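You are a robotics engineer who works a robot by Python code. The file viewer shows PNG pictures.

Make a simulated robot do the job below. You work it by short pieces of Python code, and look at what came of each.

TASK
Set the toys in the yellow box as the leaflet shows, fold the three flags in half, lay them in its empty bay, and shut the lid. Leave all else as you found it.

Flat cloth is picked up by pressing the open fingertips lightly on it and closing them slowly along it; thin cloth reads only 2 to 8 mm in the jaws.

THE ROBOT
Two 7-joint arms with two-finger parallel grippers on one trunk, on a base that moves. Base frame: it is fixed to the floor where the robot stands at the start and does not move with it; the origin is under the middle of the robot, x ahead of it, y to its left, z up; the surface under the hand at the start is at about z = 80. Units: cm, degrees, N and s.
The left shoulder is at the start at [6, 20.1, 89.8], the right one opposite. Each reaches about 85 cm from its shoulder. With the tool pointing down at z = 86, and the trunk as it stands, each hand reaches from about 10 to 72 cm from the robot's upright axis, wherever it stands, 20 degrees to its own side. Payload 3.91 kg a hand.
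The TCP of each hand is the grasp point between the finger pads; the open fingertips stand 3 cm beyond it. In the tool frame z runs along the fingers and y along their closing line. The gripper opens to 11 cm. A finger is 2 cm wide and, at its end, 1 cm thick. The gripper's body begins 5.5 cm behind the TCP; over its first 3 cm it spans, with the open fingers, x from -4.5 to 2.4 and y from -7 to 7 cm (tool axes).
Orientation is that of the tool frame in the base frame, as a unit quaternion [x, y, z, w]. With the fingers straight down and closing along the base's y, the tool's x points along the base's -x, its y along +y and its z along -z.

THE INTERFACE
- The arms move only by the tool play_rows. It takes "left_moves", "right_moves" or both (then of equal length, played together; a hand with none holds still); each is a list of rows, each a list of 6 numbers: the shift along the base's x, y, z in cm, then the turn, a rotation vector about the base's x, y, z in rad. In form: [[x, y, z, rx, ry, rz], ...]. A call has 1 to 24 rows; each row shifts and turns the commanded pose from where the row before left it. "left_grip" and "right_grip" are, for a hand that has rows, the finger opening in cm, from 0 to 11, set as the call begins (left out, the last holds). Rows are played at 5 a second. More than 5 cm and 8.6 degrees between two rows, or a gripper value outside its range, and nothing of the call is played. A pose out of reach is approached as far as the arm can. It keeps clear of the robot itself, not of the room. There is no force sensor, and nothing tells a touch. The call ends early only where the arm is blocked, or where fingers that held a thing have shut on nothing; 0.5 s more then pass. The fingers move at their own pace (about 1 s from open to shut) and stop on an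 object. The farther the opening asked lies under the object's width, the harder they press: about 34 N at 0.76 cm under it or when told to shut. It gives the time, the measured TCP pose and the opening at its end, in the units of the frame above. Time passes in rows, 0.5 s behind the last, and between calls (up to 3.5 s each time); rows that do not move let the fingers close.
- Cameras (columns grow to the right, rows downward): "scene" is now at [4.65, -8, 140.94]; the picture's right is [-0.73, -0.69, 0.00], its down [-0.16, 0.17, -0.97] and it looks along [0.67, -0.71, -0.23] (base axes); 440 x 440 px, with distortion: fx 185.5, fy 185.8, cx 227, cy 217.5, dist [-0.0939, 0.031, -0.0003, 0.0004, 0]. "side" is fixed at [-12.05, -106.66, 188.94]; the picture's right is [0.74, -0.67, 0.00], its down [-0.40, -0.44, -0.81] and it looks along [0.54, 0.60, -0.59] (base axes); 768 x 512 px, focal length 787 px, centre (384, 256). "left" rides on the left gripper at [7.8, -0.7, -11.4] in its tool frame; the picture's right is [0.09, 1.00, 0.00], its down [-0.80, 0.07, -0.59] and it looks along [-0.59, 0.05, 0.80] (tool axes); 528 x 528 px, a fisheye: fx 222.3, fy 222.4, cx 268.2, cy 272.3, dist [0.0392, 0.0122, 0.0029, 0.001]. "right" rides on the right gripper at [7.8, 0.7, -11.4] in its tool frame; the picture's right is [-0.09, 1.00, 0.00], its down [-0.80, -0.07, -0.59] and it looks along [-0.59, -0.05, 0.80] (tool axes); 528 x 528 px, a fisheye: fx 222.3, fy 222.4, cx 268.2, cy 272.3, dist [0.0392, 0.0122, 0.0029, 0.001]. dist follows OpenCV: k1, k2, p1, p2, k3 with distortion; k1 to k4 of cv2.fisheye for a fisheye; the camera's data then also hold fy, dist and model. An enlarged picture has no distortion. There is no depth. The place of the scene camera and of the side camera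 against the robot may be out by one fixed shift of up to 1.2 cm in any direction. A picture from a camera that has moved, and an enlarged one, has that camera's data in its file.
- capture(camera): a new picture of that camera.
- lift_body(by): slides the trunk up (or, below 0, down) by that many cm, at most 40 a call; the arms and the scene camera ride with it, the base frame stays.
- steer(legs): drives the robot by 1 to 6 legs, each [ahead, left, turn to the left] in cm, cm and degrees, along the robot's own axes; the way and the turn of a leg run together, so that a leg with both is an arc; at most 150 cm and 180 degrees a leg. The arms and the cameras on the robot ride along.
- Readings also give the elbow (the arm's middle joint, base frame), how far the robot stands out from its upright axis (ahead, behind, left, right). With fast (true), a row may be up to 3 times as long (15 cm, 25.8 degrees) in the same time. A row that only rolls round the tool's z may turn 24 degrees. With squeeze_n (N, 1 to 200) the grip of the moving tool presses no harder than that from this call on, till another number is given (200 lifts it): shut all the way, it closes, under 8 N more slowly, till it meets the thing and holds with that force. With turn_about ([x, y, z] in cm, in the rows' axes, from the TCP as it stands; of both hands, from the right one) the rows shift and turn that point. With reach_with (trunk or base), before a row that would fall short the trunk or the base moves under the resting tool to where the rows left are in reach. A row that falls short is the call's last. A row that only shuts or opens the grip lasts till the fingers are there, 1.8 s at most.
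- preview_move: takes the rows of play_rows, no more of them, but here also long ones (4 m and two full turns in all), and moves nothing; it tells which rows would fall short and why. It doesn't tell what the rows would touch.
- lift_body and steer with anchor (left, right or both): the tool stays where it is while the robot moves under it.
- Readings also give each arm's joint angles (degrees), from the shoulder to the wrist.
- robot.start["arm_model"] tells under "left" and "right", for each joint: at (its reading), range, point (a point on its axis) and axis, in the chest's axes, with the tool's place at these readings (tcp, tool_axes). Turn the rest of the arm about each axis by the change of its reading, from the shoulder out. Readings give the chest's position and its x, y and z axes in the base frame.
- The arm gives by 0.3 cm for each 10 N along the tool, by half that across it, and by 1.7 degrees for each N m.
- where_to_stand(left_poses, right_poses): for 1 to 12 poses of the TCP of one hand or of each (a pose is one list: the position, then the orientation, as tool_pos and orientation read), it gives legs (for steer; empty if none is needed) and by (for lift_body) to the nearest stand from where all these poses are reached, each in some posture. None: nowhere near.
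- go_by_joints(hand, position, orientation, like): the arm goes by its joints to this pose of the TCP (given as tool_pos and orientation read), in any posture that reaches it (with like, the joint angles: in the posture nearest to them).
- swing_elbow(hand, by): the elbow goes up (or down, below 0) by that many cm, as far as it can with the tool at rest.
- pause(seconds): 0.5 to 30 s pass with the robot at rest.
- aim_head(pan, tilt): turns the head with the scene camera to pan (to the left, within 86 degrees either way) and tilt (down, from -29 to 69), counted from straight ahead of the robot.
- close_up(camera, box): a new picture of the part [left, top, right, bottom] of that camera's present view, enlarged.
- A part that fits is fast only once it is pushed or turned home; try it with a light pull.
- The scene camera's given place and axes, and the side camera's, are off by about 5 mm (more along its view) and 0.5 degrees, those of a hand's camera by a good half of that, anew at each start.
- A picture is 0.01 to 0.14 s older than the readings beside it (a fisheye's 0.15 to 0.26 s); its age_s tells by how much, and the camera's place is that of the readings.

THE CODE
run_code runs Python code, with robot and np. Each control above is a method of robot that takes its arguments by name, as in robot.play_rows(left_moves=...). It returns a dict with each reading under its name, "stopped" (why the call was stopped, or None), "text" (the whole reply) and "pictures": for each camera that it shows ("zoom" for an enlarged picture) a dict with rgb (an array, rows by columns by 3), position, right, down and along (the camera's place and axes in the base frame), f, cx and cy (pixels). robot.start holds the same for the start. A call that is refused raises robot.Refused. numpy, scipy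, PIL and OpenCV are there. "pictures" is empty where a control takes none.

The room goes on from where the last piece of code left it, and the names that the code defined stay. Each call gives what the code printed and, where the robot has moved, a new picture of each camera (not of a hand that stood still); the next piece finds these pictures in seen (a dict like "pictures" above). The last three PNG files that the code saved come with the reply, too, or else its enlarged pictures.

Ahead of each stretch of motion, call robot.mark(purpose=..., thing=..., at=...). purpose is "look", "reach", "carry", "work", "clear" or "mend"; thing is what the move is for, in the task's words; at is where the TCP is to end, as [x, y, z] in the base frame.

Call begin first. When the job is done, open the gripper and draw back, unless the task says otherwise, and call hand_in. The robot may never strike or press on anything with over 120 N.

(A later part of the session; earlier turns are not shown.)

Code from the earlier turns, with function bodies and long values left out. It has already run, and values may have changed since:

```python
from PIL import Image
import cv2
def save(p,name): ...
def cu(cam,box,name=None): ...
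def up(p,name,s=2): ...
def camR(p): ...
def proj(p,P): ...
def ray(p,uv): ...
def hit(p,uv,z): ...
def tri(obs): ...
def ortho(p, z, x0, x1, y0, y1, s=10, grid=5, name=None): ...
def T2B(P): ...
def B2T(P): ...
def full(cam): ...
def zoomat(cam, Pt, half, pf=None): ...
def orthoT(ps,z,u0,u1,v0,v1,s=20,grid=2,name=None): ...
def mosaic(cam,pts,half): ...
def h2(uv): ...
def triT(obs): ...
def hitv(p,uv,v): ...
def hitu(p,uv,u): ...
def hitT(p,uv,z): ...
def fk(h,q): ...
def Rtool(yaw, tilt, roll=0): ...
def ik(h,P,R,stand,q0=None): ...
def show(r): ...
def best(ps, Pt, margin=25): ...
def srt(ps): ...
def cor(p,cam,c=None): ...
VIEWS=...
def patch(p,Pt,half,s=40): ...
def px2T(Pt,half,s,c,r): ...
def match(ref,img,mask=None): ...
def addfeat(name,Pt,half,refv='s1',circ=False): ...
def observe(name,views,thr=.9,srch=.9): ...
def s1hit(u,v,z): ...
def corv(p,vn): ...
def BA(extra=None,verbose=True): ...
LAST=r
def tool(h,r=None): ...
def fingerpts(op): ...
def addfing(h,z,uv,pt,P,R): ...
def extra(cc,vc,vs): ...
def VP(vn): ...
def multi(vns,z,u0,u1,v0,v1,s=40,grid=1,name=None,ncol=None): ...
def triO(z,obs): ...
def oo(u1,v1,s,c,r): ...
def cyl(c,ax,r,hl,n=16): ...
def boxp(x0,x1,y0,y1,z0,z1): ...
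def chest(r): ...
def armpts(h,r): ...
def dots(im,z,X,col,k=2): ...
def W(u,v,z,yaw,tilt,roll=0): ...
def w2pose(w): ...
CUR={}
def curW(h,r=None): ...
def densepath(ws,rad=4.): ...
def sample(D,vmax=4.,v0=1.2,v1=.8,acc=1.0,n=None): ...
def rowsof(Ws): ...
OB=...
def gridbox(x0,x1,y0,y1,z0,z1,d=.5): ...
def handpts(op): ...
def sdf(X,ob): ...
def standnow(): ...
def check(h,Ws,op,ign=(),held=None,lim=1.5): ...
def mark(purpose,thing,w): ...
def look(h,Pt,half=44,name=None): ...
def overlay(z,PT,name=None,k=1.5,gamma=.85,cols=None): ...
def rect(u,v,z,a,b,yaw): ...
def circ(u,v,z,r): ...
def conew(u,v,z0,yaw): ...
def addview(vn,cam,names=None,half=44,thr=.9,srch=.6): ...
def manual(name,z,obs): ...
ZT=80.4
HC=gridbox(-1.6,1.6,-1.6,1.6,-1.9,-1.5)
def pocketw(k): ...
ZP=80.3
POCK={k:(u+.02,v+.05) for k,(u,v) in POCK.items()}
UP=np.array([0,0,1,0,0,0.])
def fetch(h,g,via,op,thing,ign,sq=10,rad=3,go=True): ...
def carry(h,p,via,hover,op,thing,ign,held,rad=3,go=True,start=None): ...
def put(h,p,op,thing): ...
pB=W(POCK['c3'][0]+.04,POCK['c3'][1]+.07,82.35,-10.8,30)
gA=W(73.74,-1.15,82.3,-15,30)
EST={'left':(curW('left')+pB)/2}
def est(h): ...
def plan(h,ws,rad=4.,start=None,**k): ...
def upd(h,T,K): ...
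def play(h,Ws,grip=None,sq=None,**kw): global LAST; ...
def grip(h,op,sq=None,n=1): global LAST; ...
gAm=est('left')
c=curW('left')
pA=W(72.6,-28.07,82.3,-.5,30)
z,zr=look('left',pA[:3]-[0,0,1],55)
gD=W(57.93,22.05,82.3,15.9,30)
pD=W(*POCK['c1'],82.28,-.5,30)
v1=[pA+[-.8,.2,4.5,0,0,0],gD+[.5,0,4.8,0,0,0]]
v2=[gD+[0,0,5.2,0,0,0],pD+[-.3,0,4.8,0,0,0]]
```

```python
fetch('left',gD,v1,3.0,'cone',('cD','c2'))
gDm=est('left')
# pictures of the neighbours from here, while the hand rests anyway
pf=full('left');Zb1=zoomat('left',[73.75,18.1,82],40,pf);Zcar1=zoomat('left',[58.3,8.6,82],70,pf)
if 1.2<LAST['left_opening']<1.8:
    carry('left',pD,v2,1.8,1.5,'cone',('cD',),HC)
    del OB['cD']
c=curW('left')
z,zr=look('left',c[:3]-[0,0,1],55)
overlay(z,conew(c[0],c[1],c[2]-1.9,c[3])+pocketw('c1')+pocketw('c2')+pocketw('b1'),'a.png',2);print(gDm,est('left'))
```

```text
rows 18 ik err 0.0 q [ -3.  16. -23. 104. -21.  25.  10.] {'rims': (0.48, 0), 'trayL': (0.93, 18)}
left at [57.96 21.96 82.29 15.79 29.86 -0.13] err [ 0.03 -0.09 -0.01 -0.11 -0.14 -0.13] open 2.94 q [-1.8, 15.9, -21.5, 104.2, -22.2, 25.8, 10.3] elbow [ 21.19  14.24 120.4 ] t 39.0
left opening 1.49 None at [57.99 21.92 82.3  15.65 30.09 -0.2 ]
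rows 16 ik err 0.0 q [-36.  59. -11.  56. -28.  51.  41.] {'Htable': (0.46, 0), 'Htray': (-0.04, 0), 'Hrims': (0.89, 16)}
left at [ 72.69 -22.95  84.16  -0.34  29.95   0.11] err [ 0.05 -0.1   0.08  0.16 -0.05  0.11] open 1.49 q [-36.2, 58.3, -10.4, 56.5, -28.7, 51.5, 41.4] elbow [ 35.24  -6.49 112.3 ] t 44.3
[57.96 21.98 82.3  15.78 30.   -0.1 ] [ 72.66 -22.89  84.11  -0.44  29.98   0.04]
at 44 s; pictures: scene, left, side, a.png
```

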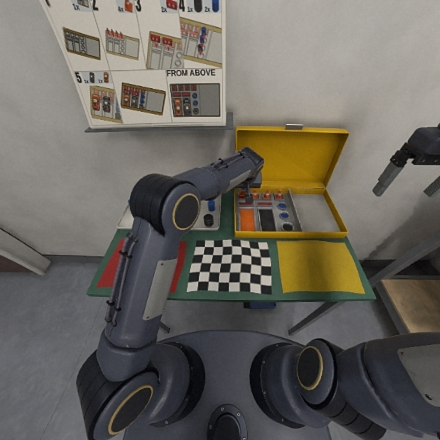

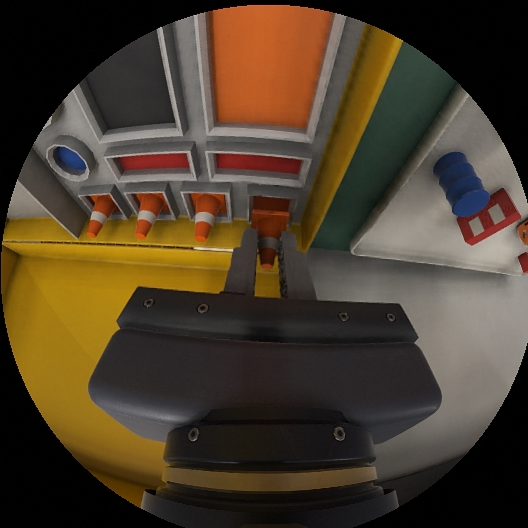

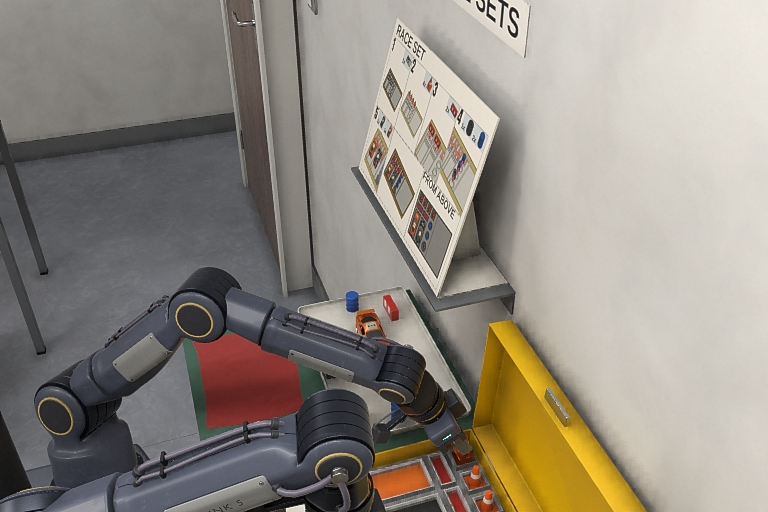

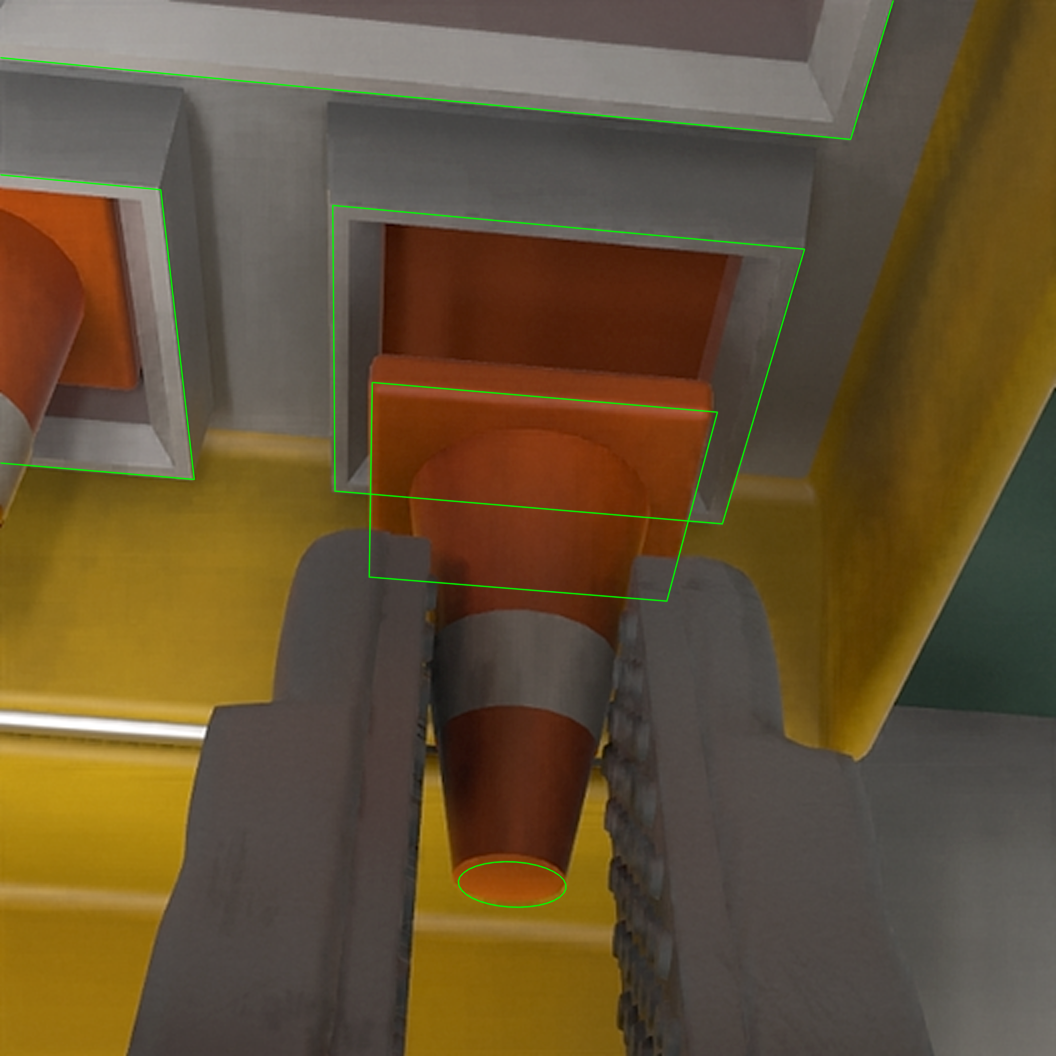

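```python
pD=W(72.62,-22.8,82.26,-.5,30)
put('left',pD,2.9,'cone')
z,zr=look('left',pD[:3]-[1,0,1],80)
overlay(z,conew(*POCK['c1'],ZP,-.5)+pocketw('c1')+[np.array([[60,-19.8,83.3],[75,-19.93,83.3]])],'a.png',2);
OB['c1']=((*POCK['c1'],82.3),(.8,.8,2),0)
def barw(u,v,z0,yaw): return [rect(u,v,z0+2.7,.76,2.76,yaw),rect(u,v,z0,.76,2.76,yaw)]
def viewsat(Pt,vns,L,name,extra_=(),half=130,k=2):
    ims=[]
    for p in [corv(best(VIEWS[vn][1],Pt),vn) for vn in vns]+list(extra_):
        uv=proj(p,T2B(Pt));sc=np.linalg.norm(proj(p,T2B(Pt)+p['right'])-uv)
        kk=60/sc
        im=overlay(p,L,k=kk);c=((uv+.5)*kk).astype(int)
        im=cv2.copyMakeBorder(im,400,400,400,400,0);c=np.clip(c,-400+half*2,np.array(im.shape[1::-1])-400-half*2)+400
        ims.append(im[c[1]-half*2:c[1]+half*2,c[0]-half*2:c[0]+half*2])
    while len(ims)%3: ims.append(ims[0]*0)
    Image.fromarray(np.vstack([np.hstack(ims[i:i+3]) for i in range(0,len(ims),3)])).save(name)
viewsat([68.1,-3.2,82],['l1','d1','s0','r1','r0'],barw(68.12,-3.2,ZT,77.1),'b.png',[cor(Zcar1,'left')])
viewsat([73.7,18.1,82],['s1','d1','s0','r1'],barw(73.74,18.08,ZT,1),'c.png',[cor(Zb1,'left')])
```

```text
left at [ 72.54 -22.75  82.27  -0.37  29.98   0.  ] err [-0.08  0.05  0.01  0.13 -0.02  0.  ] open 1.49 q [-36.0, 58.8, -11.0, 59.2, -29.1, 48.4, 42.5] elbow [ 35.46  -6.5  112.  ] t 45.8
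left opening 2.88 None at [ 72.53 -22.71  82.28  -0.48  29.97   0.03]
at 47 s; pictures: scene, left, side, a.png, b.png, c.png
```

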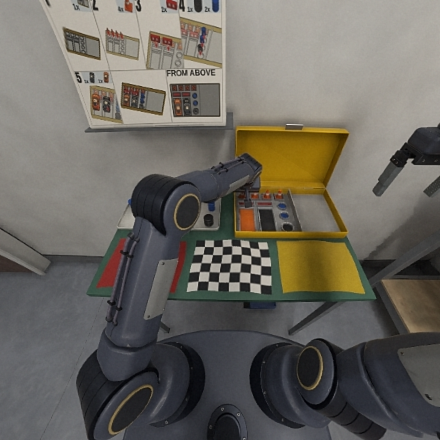

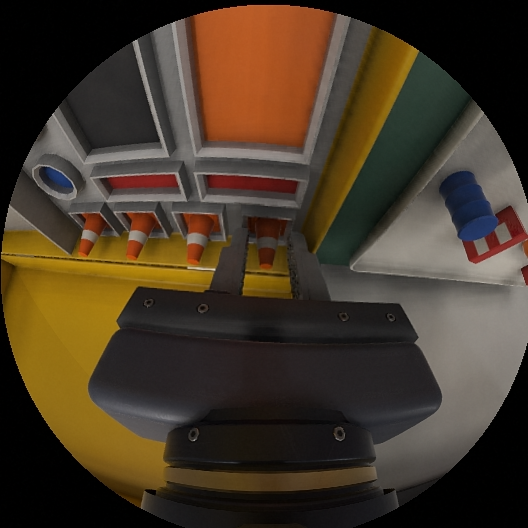

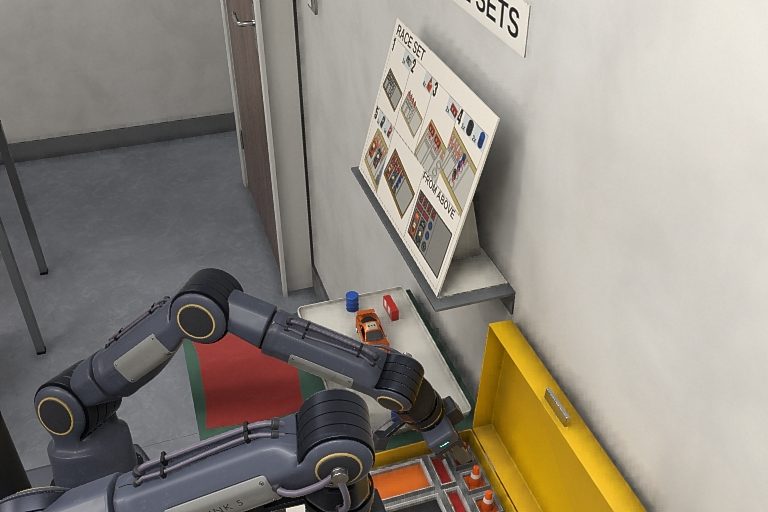

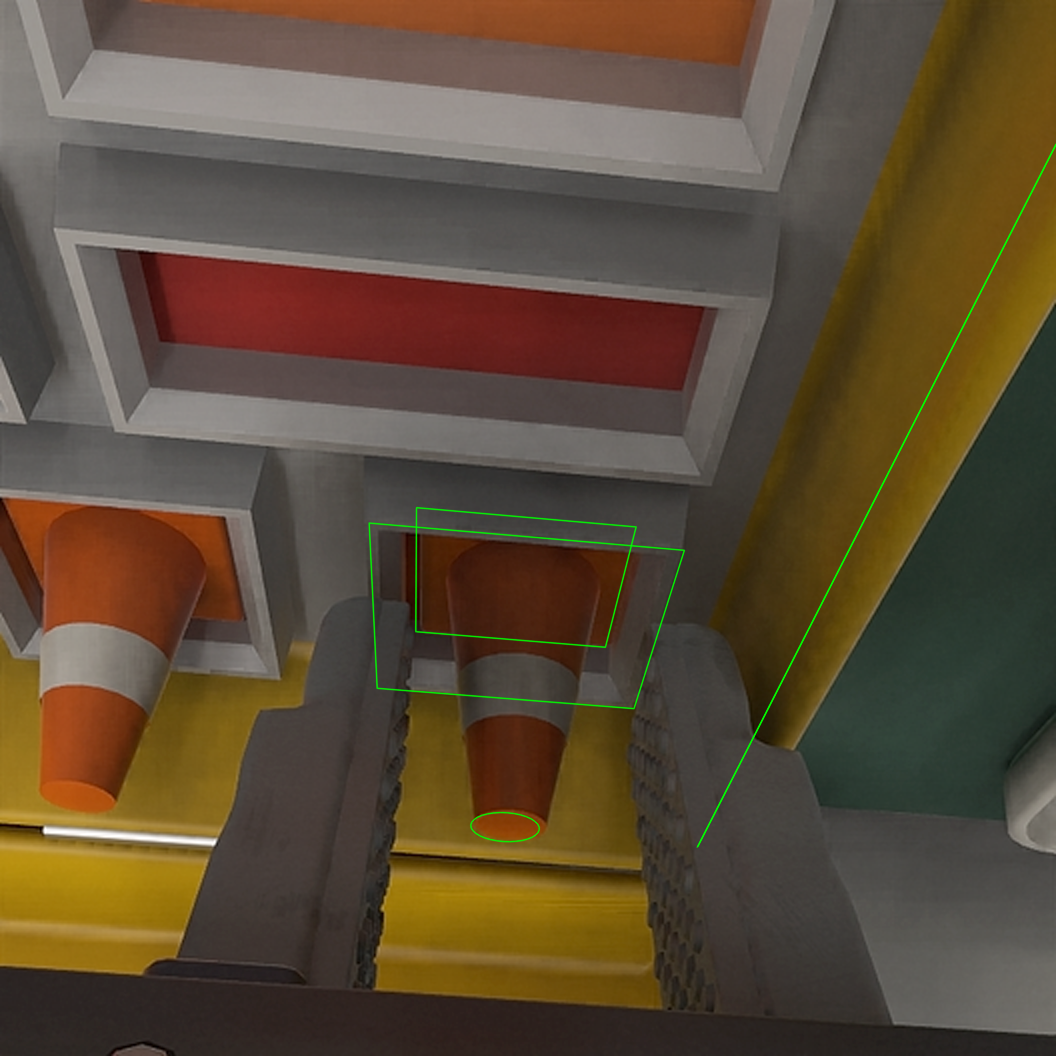

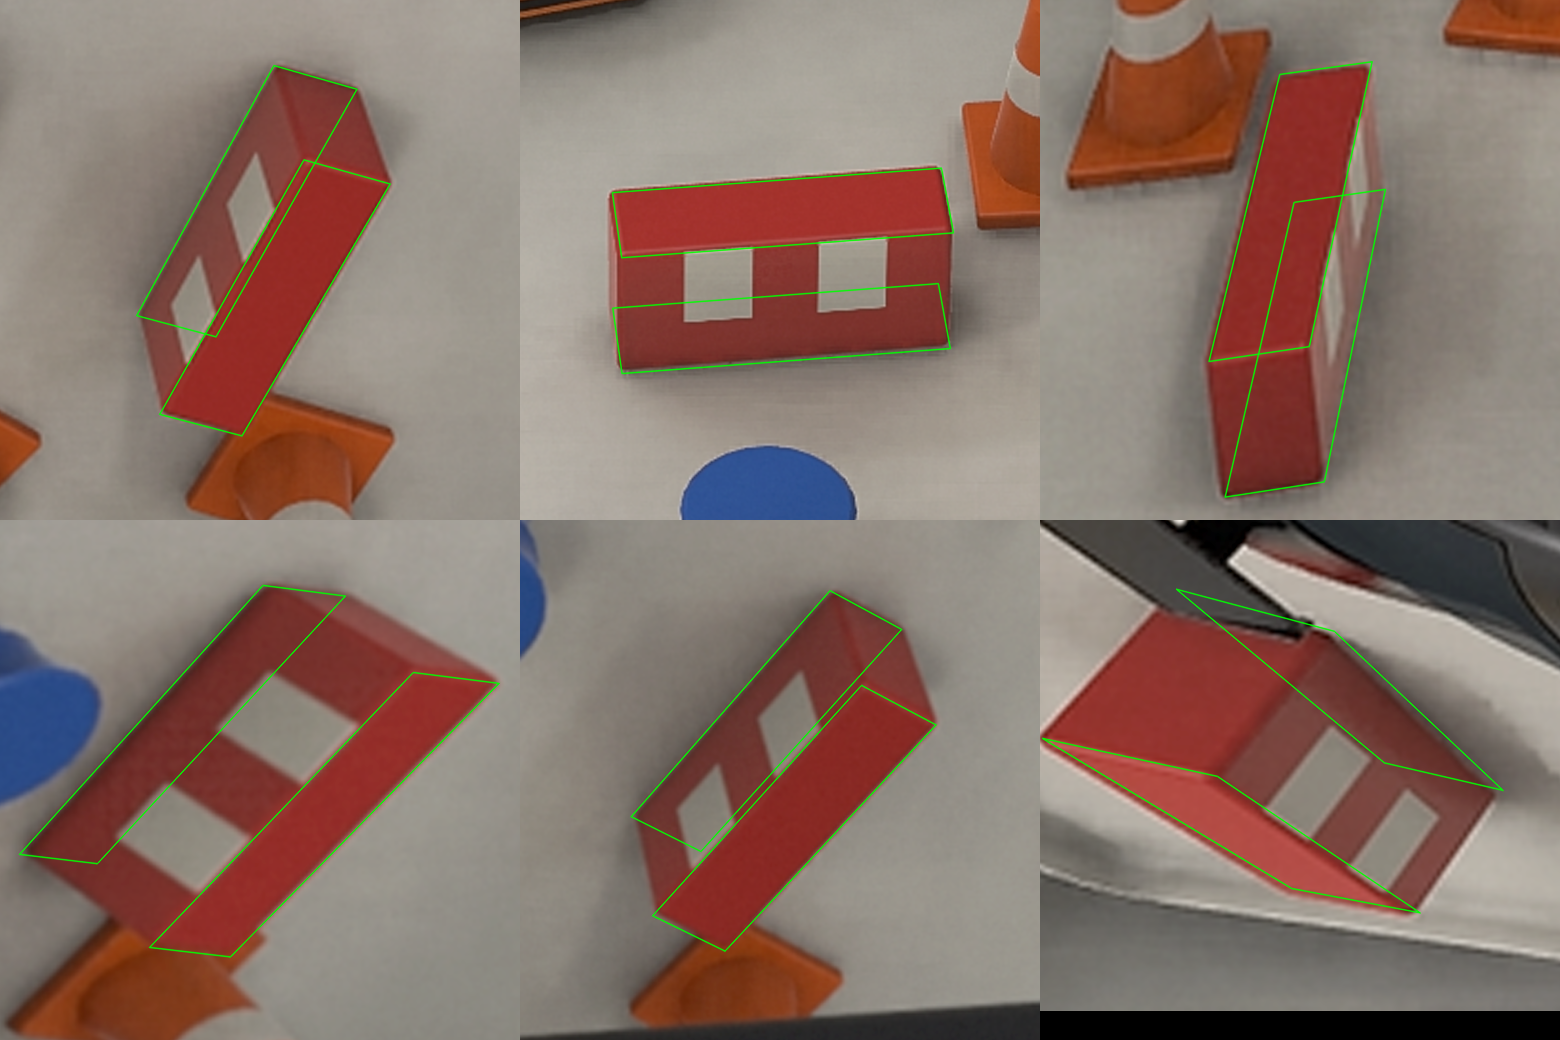

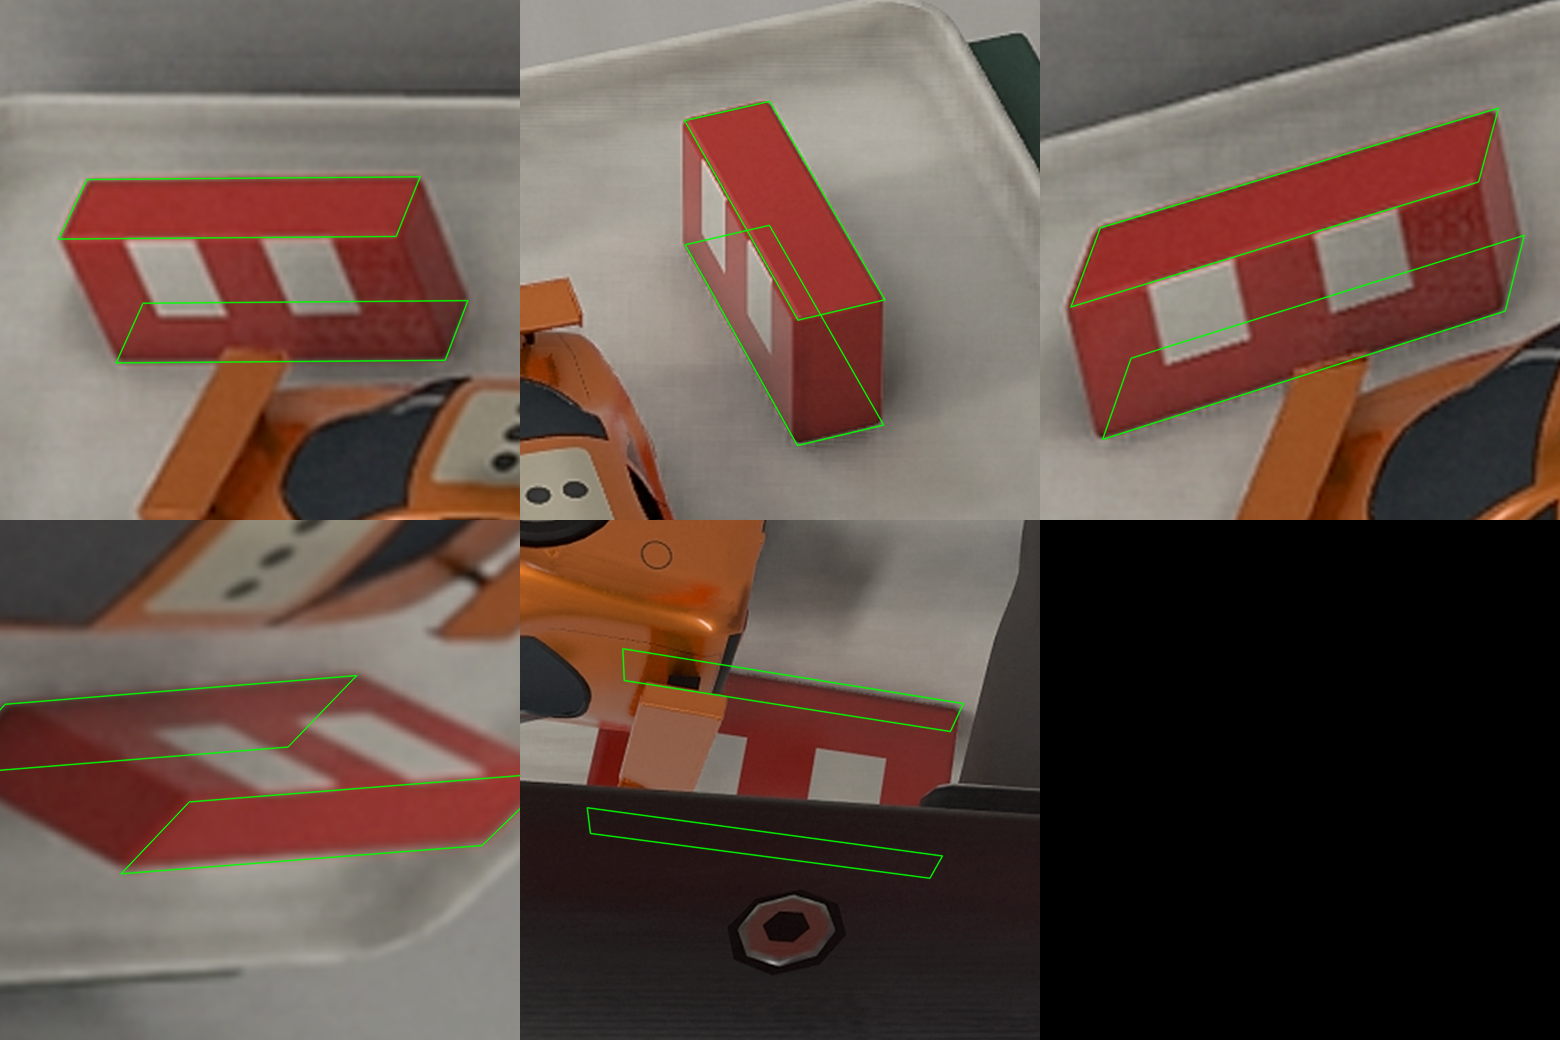

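```python
print([hitT(z,h2(uv),80.25) for uv in((712,620),(945,0))],[hitv(z,h2(uv),-19.4) for uv in((795,748),(1056,303))])
def ahead(w,d): return w+np.r_[d*np.cos(np.radians(w[3])),d*np.sin(np.radians(w[3])),0,0,0,0]
HB=gridbox(-1.06,.46,-2.76,2.76,-1.8,.9)
g2=ahead(W(68.12,-3.2,82.2,77.1,25),.3);p2=ahead(W(*POCK['b2'],82.15,-.5,25),.3)
v1=[pD+[-.8,0,4.5,0,0,0],W(68.5,-4,86.7,70,25),g2+3*UP]
v1=[pD+[-.8,0,4.5,0,0,0],g2+[0,-.5,4.4,0,0,0]]
v2=[g2+[0,0,5,0,0,0],p2+[0,.3,4.6,0,0,0]]
fetch('left',g2,v1,7.2,'barrier',('bar2',),go=False)
carry('left',p2,v2,1.8,5.5,'barrier',('bar2',),HB,go=False,start=g2)
print(robot.preview_move(left_moves=rowsof(plan('left',v1+[g2],rad=3)))['text'])
```

```text
[array([ 73.67, -19.94,  80.25]), array([ 64.71, -19.89,  80.25])] [array([ 71.61, -19.4 ,  83.44]), array([ 64.68, -19.4 ,  83.58])]
rows 15 ik err 0.0 q [-33.  60. -30.  54. -19.  77.  97.] {'wallL': (0.36, 0), 'rims': (0.48, 0), 'c2': (-0.12, 1), 'shelf': (-0.03, 12), 'leaflet': (0.9, 12)}
rows 15 ik err 0.0 q [-43.  67.  -9.  44. -25.  63.  45.] {'Htable': (0.46, 0), 'Htray': (-0.04, 0), 'shelf': (-0.33, 2), 'leaflet': (0.54, 2), 'Hrims': (0.86, 15)}
every row is in reach
at 47 s; pictures: scene, side
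```

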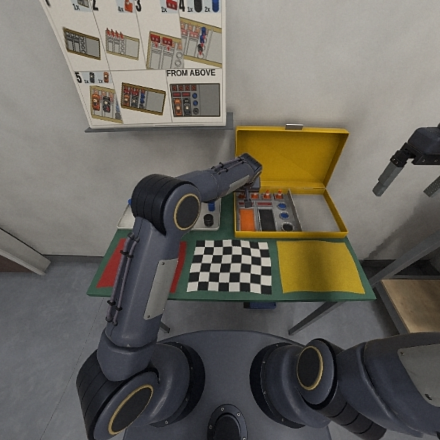

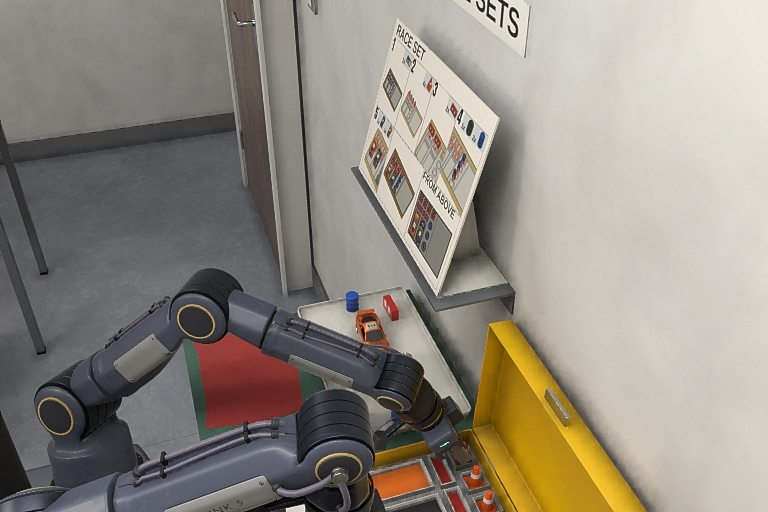

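```python
def fetch(h,g,via,op,thing,ign,sq=10,rad=3,go=True,clearz=None,prev='',cign=()):
    Wp=plan(h,via+[g],rad=rad,v1=.6)
    k=0
    if clearz is not None:
        k=int(np.argmax(Wp[:,2]>=clearz))
        check(h,Wp[:k+1],LAST[h+'_opening'],ign=cign,lim=1)
    check(h,Wp[k:],op,ign=ign,lim=1)
    if not go: return
    if k:
        mark('clear',prev,Wp[k])
        if not play(h,Wp[:k+1]): return
        Wp=plan(h,[Wp[k]],n=1)[:1].tolist()+Wp[k+1:].tolist();Wp=np.array(Wp)
    mark('reach',thing,g)
    if play(h,Wp,grip=op) and sq: grip(h,0,sq=sq)
v1=[pD+[-1,0,3.8,0,0,0],W(67.3,-12,86,55,28),ahead(g2,-2.)+[-.2,0,2.6,0,0,0]]
v2=[g2+[0,0,2,0,0,0],g2+[-2.3,-2,4.7,-8,0,0],p2+[0,.3,4.6,0,0,0]]
fetch('left',g2,v1,7.0,'barrier',('bar2',),go=False,clearz=85.2)
carry('left',p2,v2,1.8,5.5,'barrier',('bar2',),HB,go=False,start=g2)
```

```text
rows 2 ik err 0.0 q [-38.  56. -12.  59. -29.  53.  46.] {'wallL': (0.39, 1), 'rims': (0.48, 0), 'c1': (0.51, 1)}
rows 13 ik err 0.0 q [-33.  60. -31.  54. -19.  77.  96.] {}
rows 15 ik err 0.0 q [-43.  67.  -8.  44. -26.  63.  45.] {'Htable': (0.46, 0), 'Htray': (-0.04, 0), 'HdrumR': (0.96, 6), 'Hrims': (0.86, 15)}
at 47 s; pictures: none, as the robot has not moved
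```

```python
fetch('left',g2,v1,7.0,'barrier',('bar2',),clearz=85.2,prev='cone')
g2m=est('left')
z,zr=look('left',[68.1,-3.2,82],80)
overlay(z,barw(68.12,-3.2,ZT,77.1),'b.png',1.5)
if 5.2<LAST['left_opening']<5.8:
    carry('left',p2,v2,1.8,5.5,'barrier',('bar2',),HB)
    del OB['bar2']
c=curW('left');cb=ahead(c,-.3)
z,zr=look('left',c[:3]-[0,0,1],70)
overlay(z,barw(cb[0],cb[1],c[2]-1.8,c[3])+pocketw('b2'),'a.png',2);print(g2m,est('left'))
```

```text
rows 2 ik err 0.0 q [-38.  56. -12.  59. -29.  53.  46.] {'wallL': (0.39, 1), 'rims': (0.48, 0), 'c1': (0.51, 1)}
rows 13 ik err 0.0 q [-33.  60. -31.  54. -19.  77.  96.] {}
left at [ 71.42 -21.95  85.43   4.15  29.94   0.12] err [-0.01  0.01 -0.03  0.37  0.1   0.12] open 2.88 q [-38.5, 56.0, -12.7, 59.0, -28.7, 53.3, 46.1] elbow [ 34.03  -6.47 113.5 ] t 47.5
left at [68.23 -2.81 82.2  76.94 25.06  0.15] err [ 0.05  0.1   0.   -0.16  0.06  0.15] open 7.04 q [-33.5, 59.6, -31.4, 54.6, -18.2, 76.9, 95.8] elbow [ 36.36  -5.79 111.3 ] t 50.4
left opening 5.55 None at [68.21 -2.9  82.23 76.92 24.99  0.31]
rows 15 ik err 0.0 q [-43.  67. -10.  44. -24.  63.  45.] {'Htable': (0.47, 0), 'Htray': (-0.03, 0), 'HdrumR': (0.96, 6), 'Hrims': (0.86, 15)}
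left at [ 68.47 -31.68  83.93  -0.42  24.75   0.13] err [ 0.01  0.03 -0.02  0.08 -0.25  0.13] open 5.55 q [-43.2, 66.3, -10.1, 44.8, -23.8, 63.2, 44.4] elbow [ 34.62 -11.87 109.8 ] t 55.7
[68.21 -2.88 82.21 76.99 25.01  0.15] [ 68.46 -31.7   83.94  -0.47  24.9    0.05]
at 56 s; pictures: scene, left, side, b.png, a.png
```

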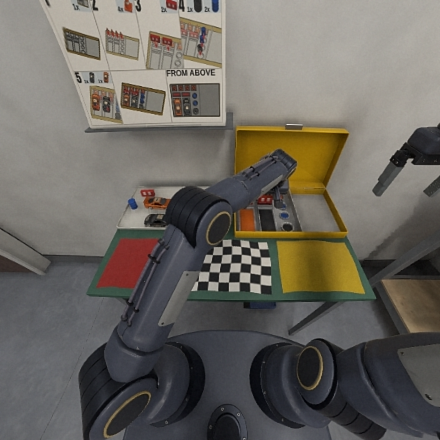

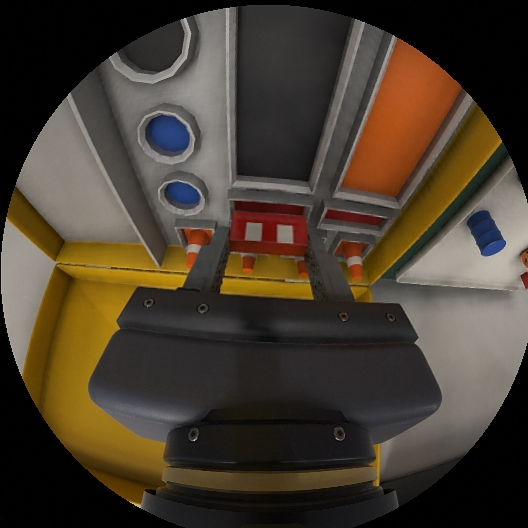

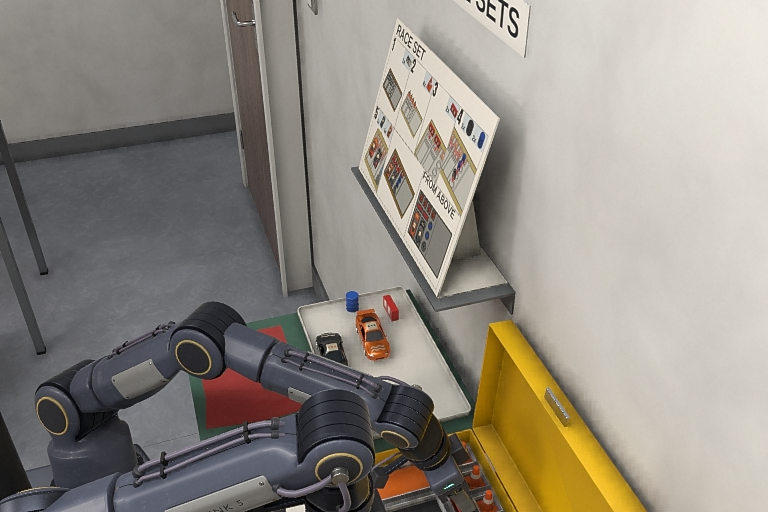

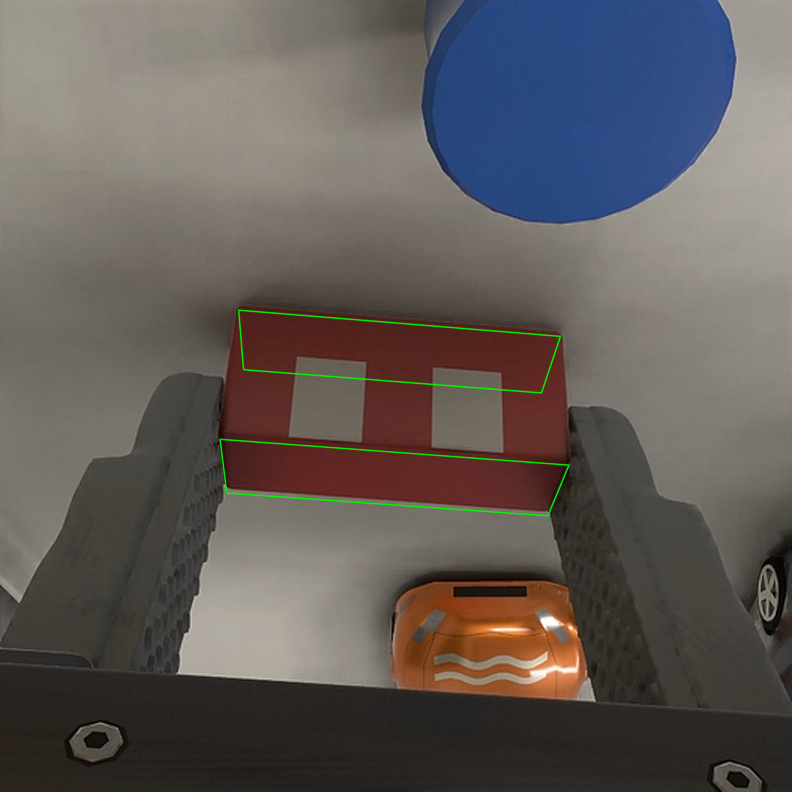

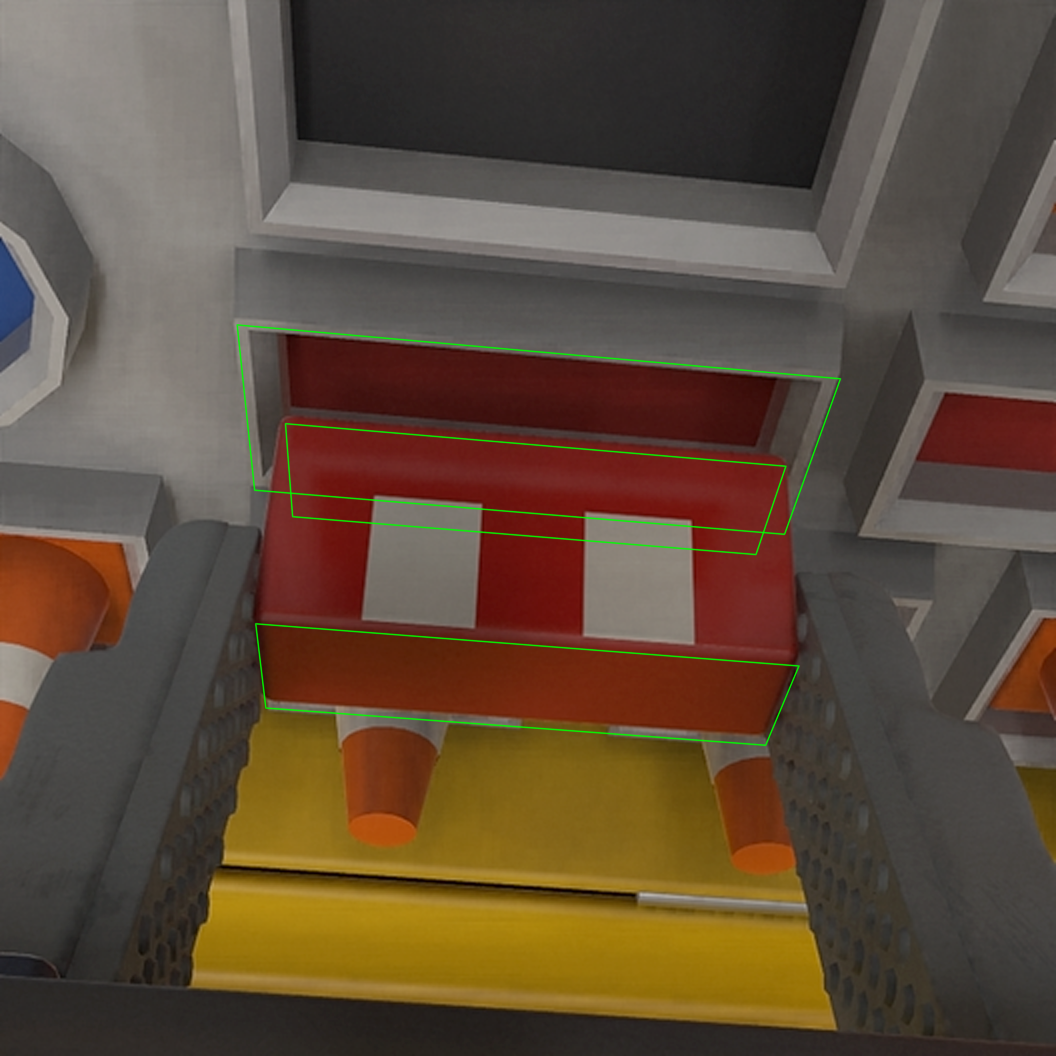

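```python
p2=W(68.47,-31.73,82.18,-.5,25)
put('left',p2,6.5,'barrier')
z,zr=look('left',p2[:3]-[0,0,1],70)
overlay(z,barw(*POCK['b2'],ZP,-.5)+pocketw('b2'),'a.png',1.5);
OB['b2']=((*POCK['b2'],81.65),(.76,2.77,1.35),-.5)
g1=ahead(W(73.74,18.08,82.2,1,27),.3);p1=ahead(W(*POCK['b1'],82.17,-.5,27),.3)
v1=[p2+[0,0,4,0,0,0],W(72,6,86,1,27),g1+[-.3,0,3.8,0,0,0]]
v2=[g1+[0,0,4.3,0,0,0],W(69,-14,87,0,27),p1+[0,0,4.5,0,0,0]]
fetch('left',g1,v1,6.8,'barrier',('bar1',),go=False)
carry('left',p1,v2,1.8,5.5,'barrier',('bar1',),HB,go=False,start=g1)
```

```text
left at [ 68.44 -31.68  82.23  -0.31  24.76   0.1 ] err [-0.03  0.05  0.05  0.19 -0.24  0.1 ] open 5.55 q [-43.1, 66.9, -10.4, 46.8, -24.0, 60.7, 45.4] elbow [ 34.79 -12.02 109.5 ] t 56.4
left opening 6.54 None at [ 68.43 -31.66  82.21  -0.28  24.84   0.23]
rows 17 ik err 0.0 q [  7.  41.  -4.  64. -15.  45.  -7.] {'rims': (0.48, 0), 'b2': (0.61, 0)}
rows 15 ik err 0.0 q [-39.  55. -10.  63. -28.  52.  44.] {'Htable': (0.46, 0), 'Htray': (-0.04, 0), 'wallL': (0.55, 15), 'Hrims': (0.88, 15)}
at 57 s; pictures: scene, left, side, a.png
```

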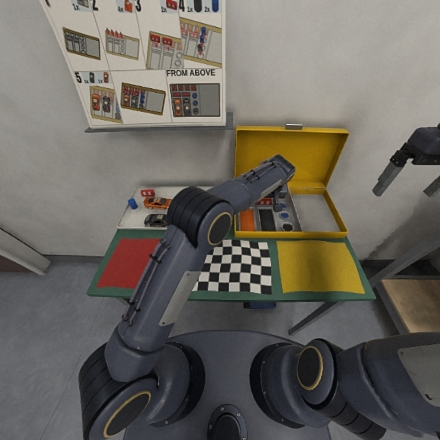

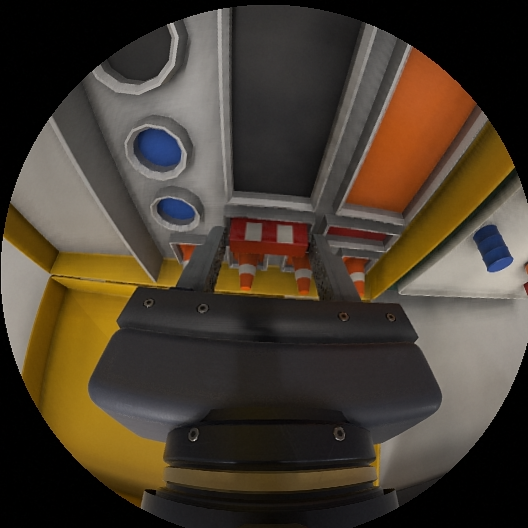

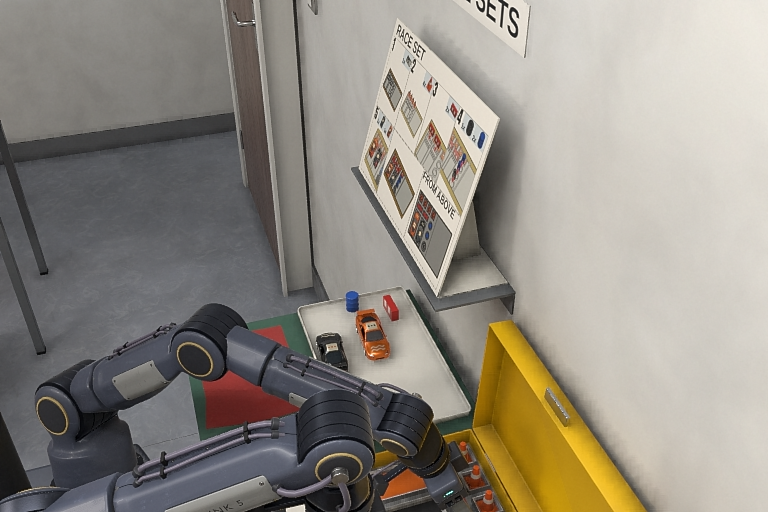

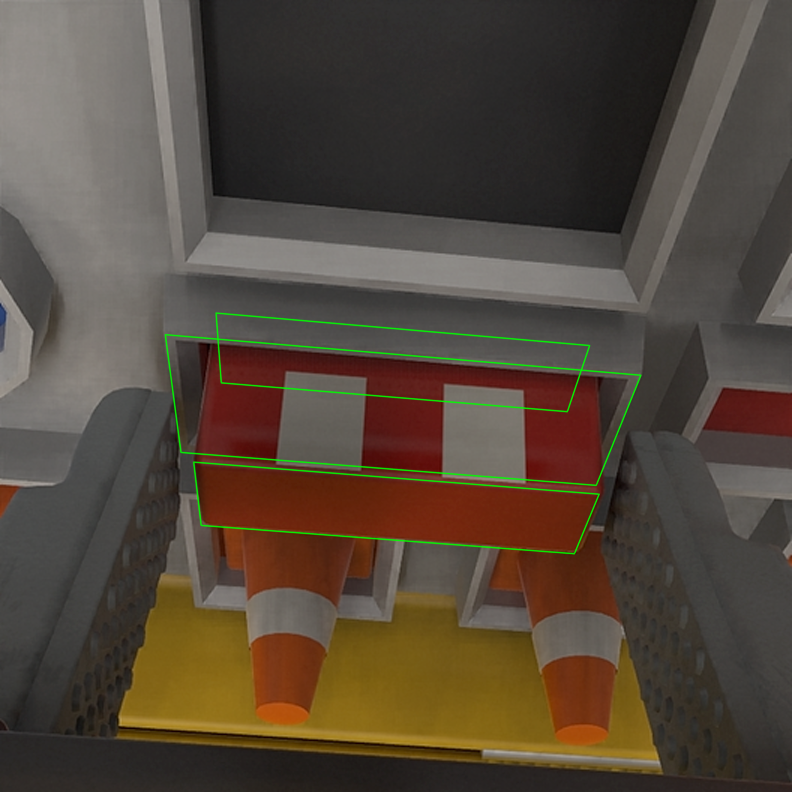

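```python
fetch('left',g1,v1,6.8,'barrier',('bar1',))
g1m=est('left')
z,zr=look('left',[73.7,18.1,82],80)
overlay(z,barw(73.74,18.08,ZT,1),'b.png',1.5)
pf=full('left');Zcar2=[pf]+[zoomat('left',P_,70,pf) for P_ in([67,11,82],[66.4,22,83])]
if 5.2<LAST['left_opening']<5.8:
    carry('left',p1,v2,1.8,5.5,'barrier',('bar1',),HB)
    del OB['bar1']
c=curW('left');cb=ahead(c,-.3)
z,zr=look('left',c[:3]-[0,0,1],70)
overlay(z,barw(cb[0],cb[1],c[2]-1.8,c[3])+pocketw('b1'),'a.png',2);print(g1m,est('left'))
```

```text
rows 17 ik err 0.0 q [  7.  41.  -4.  64. -15.  45.  -7.] {'rims': (0.48, 0), 'b2': (0.61, 0)}
left at [74.04 18.01 82.23  0.64 27.12 -0.47] err [-0.   -0.08  0.03 -0.36  0.12 -0.47] open 6.85 q [8.2, 40.2, -3.3, 64.8, -14.7, 45.0, -6.8] elbow [ 33.61  15.24 112.9 ] t 61.3
left opening 5.55 None at [74.03 18.   82.28  0.56 26.85 -0.39]
rows 15 ik err 0.0 q [-40.  56. -11.  63. -27.  52.  44.] {'Htable': (0.5, 0), 'Htray': (-0.0, 0), 'wallL': (0.55, 15), 'Hrims': (0.88, 15)}
left at [ 68.5  -24.14  84.03  -0.55  27.18   0.07] err [-0.02 -0.03  0.06 -0.05  0.18  0.07] open 5.55 q [-39.6, 54.9, -10.5, 63.6, -28.2, 52.0, 44.4] elbow [ 33.36  -6.43 114.1 ] t 67.3
[74.04 18.04 82.24  0.75 26.98 -0.26] [ 68.51 -24.13  83.99  -0.52  27.07   0.03]
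at 67 s; pictures: scene, left, side, b.png, a.png
```

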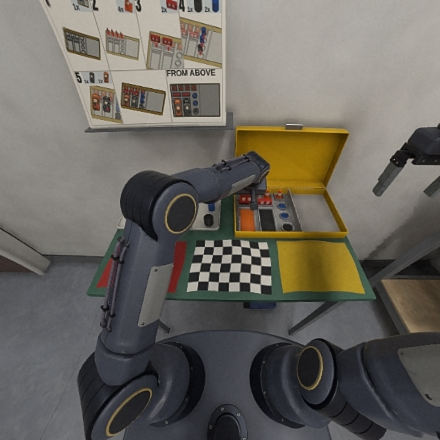

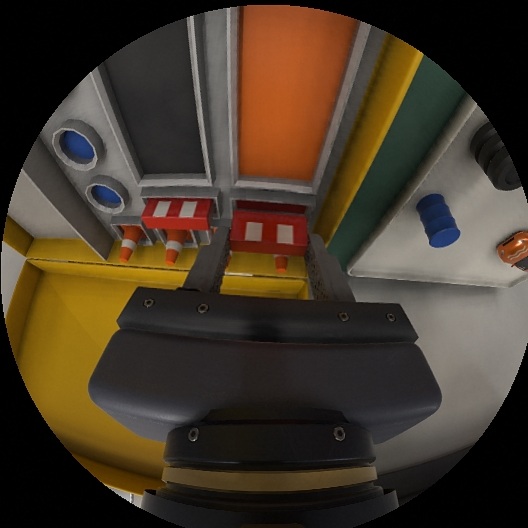

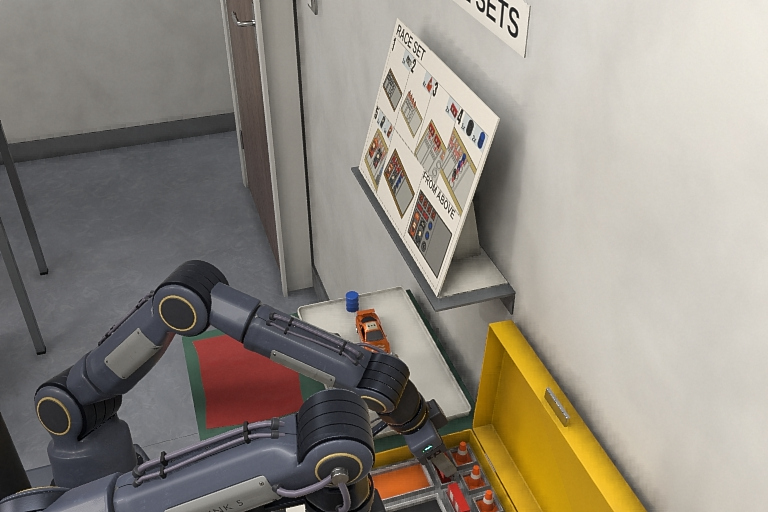

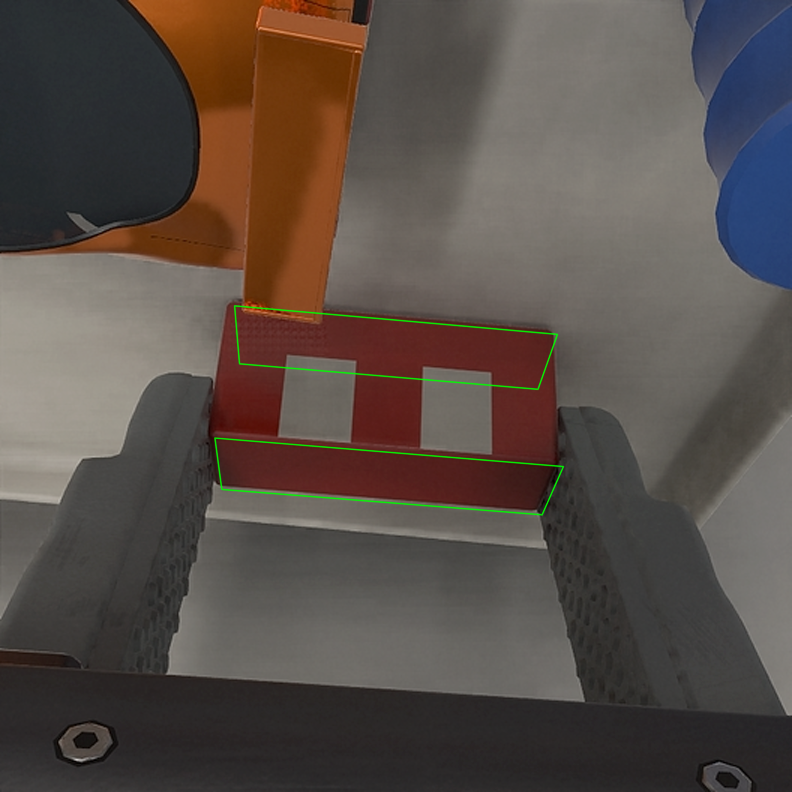

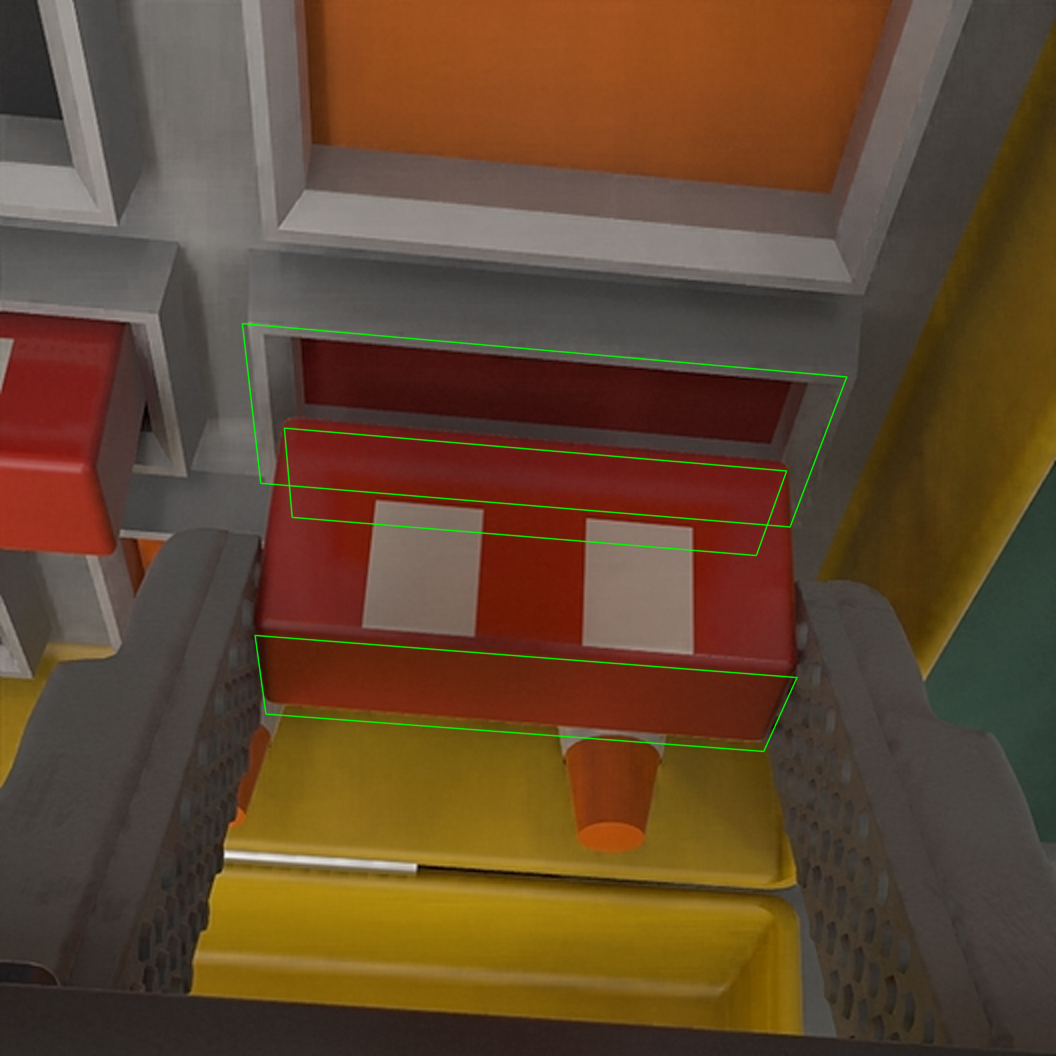

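```python
p1=W(68.53,-24.1,82.22,-.5,27)
put('left',p1,6.05,'barrier')
z,zr=look('left',p1[:3]-[0,0,1],70)
overlay(z,barw(*POCK['b1'],ZP,-.5)+pocketw('b1'),'a.png',1.5);
OB['b1']=((*POCK['b1'],81.65),(.76,2.77,1.35),-.5)
HD=gridbox(-1.3,1.3,-1.3,1.3,-1.9,1.7)
gR=W(65.36,-10.28,82.3,-15,25);pR=W(*POCK['d1'],82.25,-15,25)
v1=[p1+[0,0,4,0,0,0],gR+[0,0,4,0,0,0]]
v2=[gR+[0,0,4.8,0,0,0],pR+[0,0,4.6,0,0,0]]
fetch('left',gR,v1,4.2,'drum',('drumR',),go=False,clearz=84.5)
carry('left',pR,v2,1.8,2.7,'drum',('drumR',),HD,go=False,start=gR)
```

```text
left at [ 68.56 -24.1   82.28  -0.55  27.18   0.07] err [ 0.03  0.    0.06 -0.05  0.18  0.07] open 5.55 q [-39.3, 55.9, -11.0, 65.0, -28.5, 49.6, 45.4] elbow [ 33.74  -6.81 113.6 ] t 67.9
left opening 6.04 None at [ 68.54 -24.07  82.16  -0.53  27.15   0.18]
rows 2 ik err 0.0 q [-39.  53. -10.  64. -28.  54.  42.] {'wallL': (0.18, 1), 'rims': (0.46, 0), 'b2': (0.83, 0), 'b1': (0.22, 0)}
rows 6 ik err 0.0 q [-22.  38.  -5.  87. -27.  39.  18.] {'trayR': (0.49, 6)}
rows 11 ik err 0.0 q [-44.  73.  -2.  34. -26.  66.  33.] {'Htable': (0.46, 0), 'trayR': (0.76, 0), 'Htray': (-0.04, 0), 'Hrims': (0.86, 11)}
at 69 s; pictures: scene, left, side, a.png
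```

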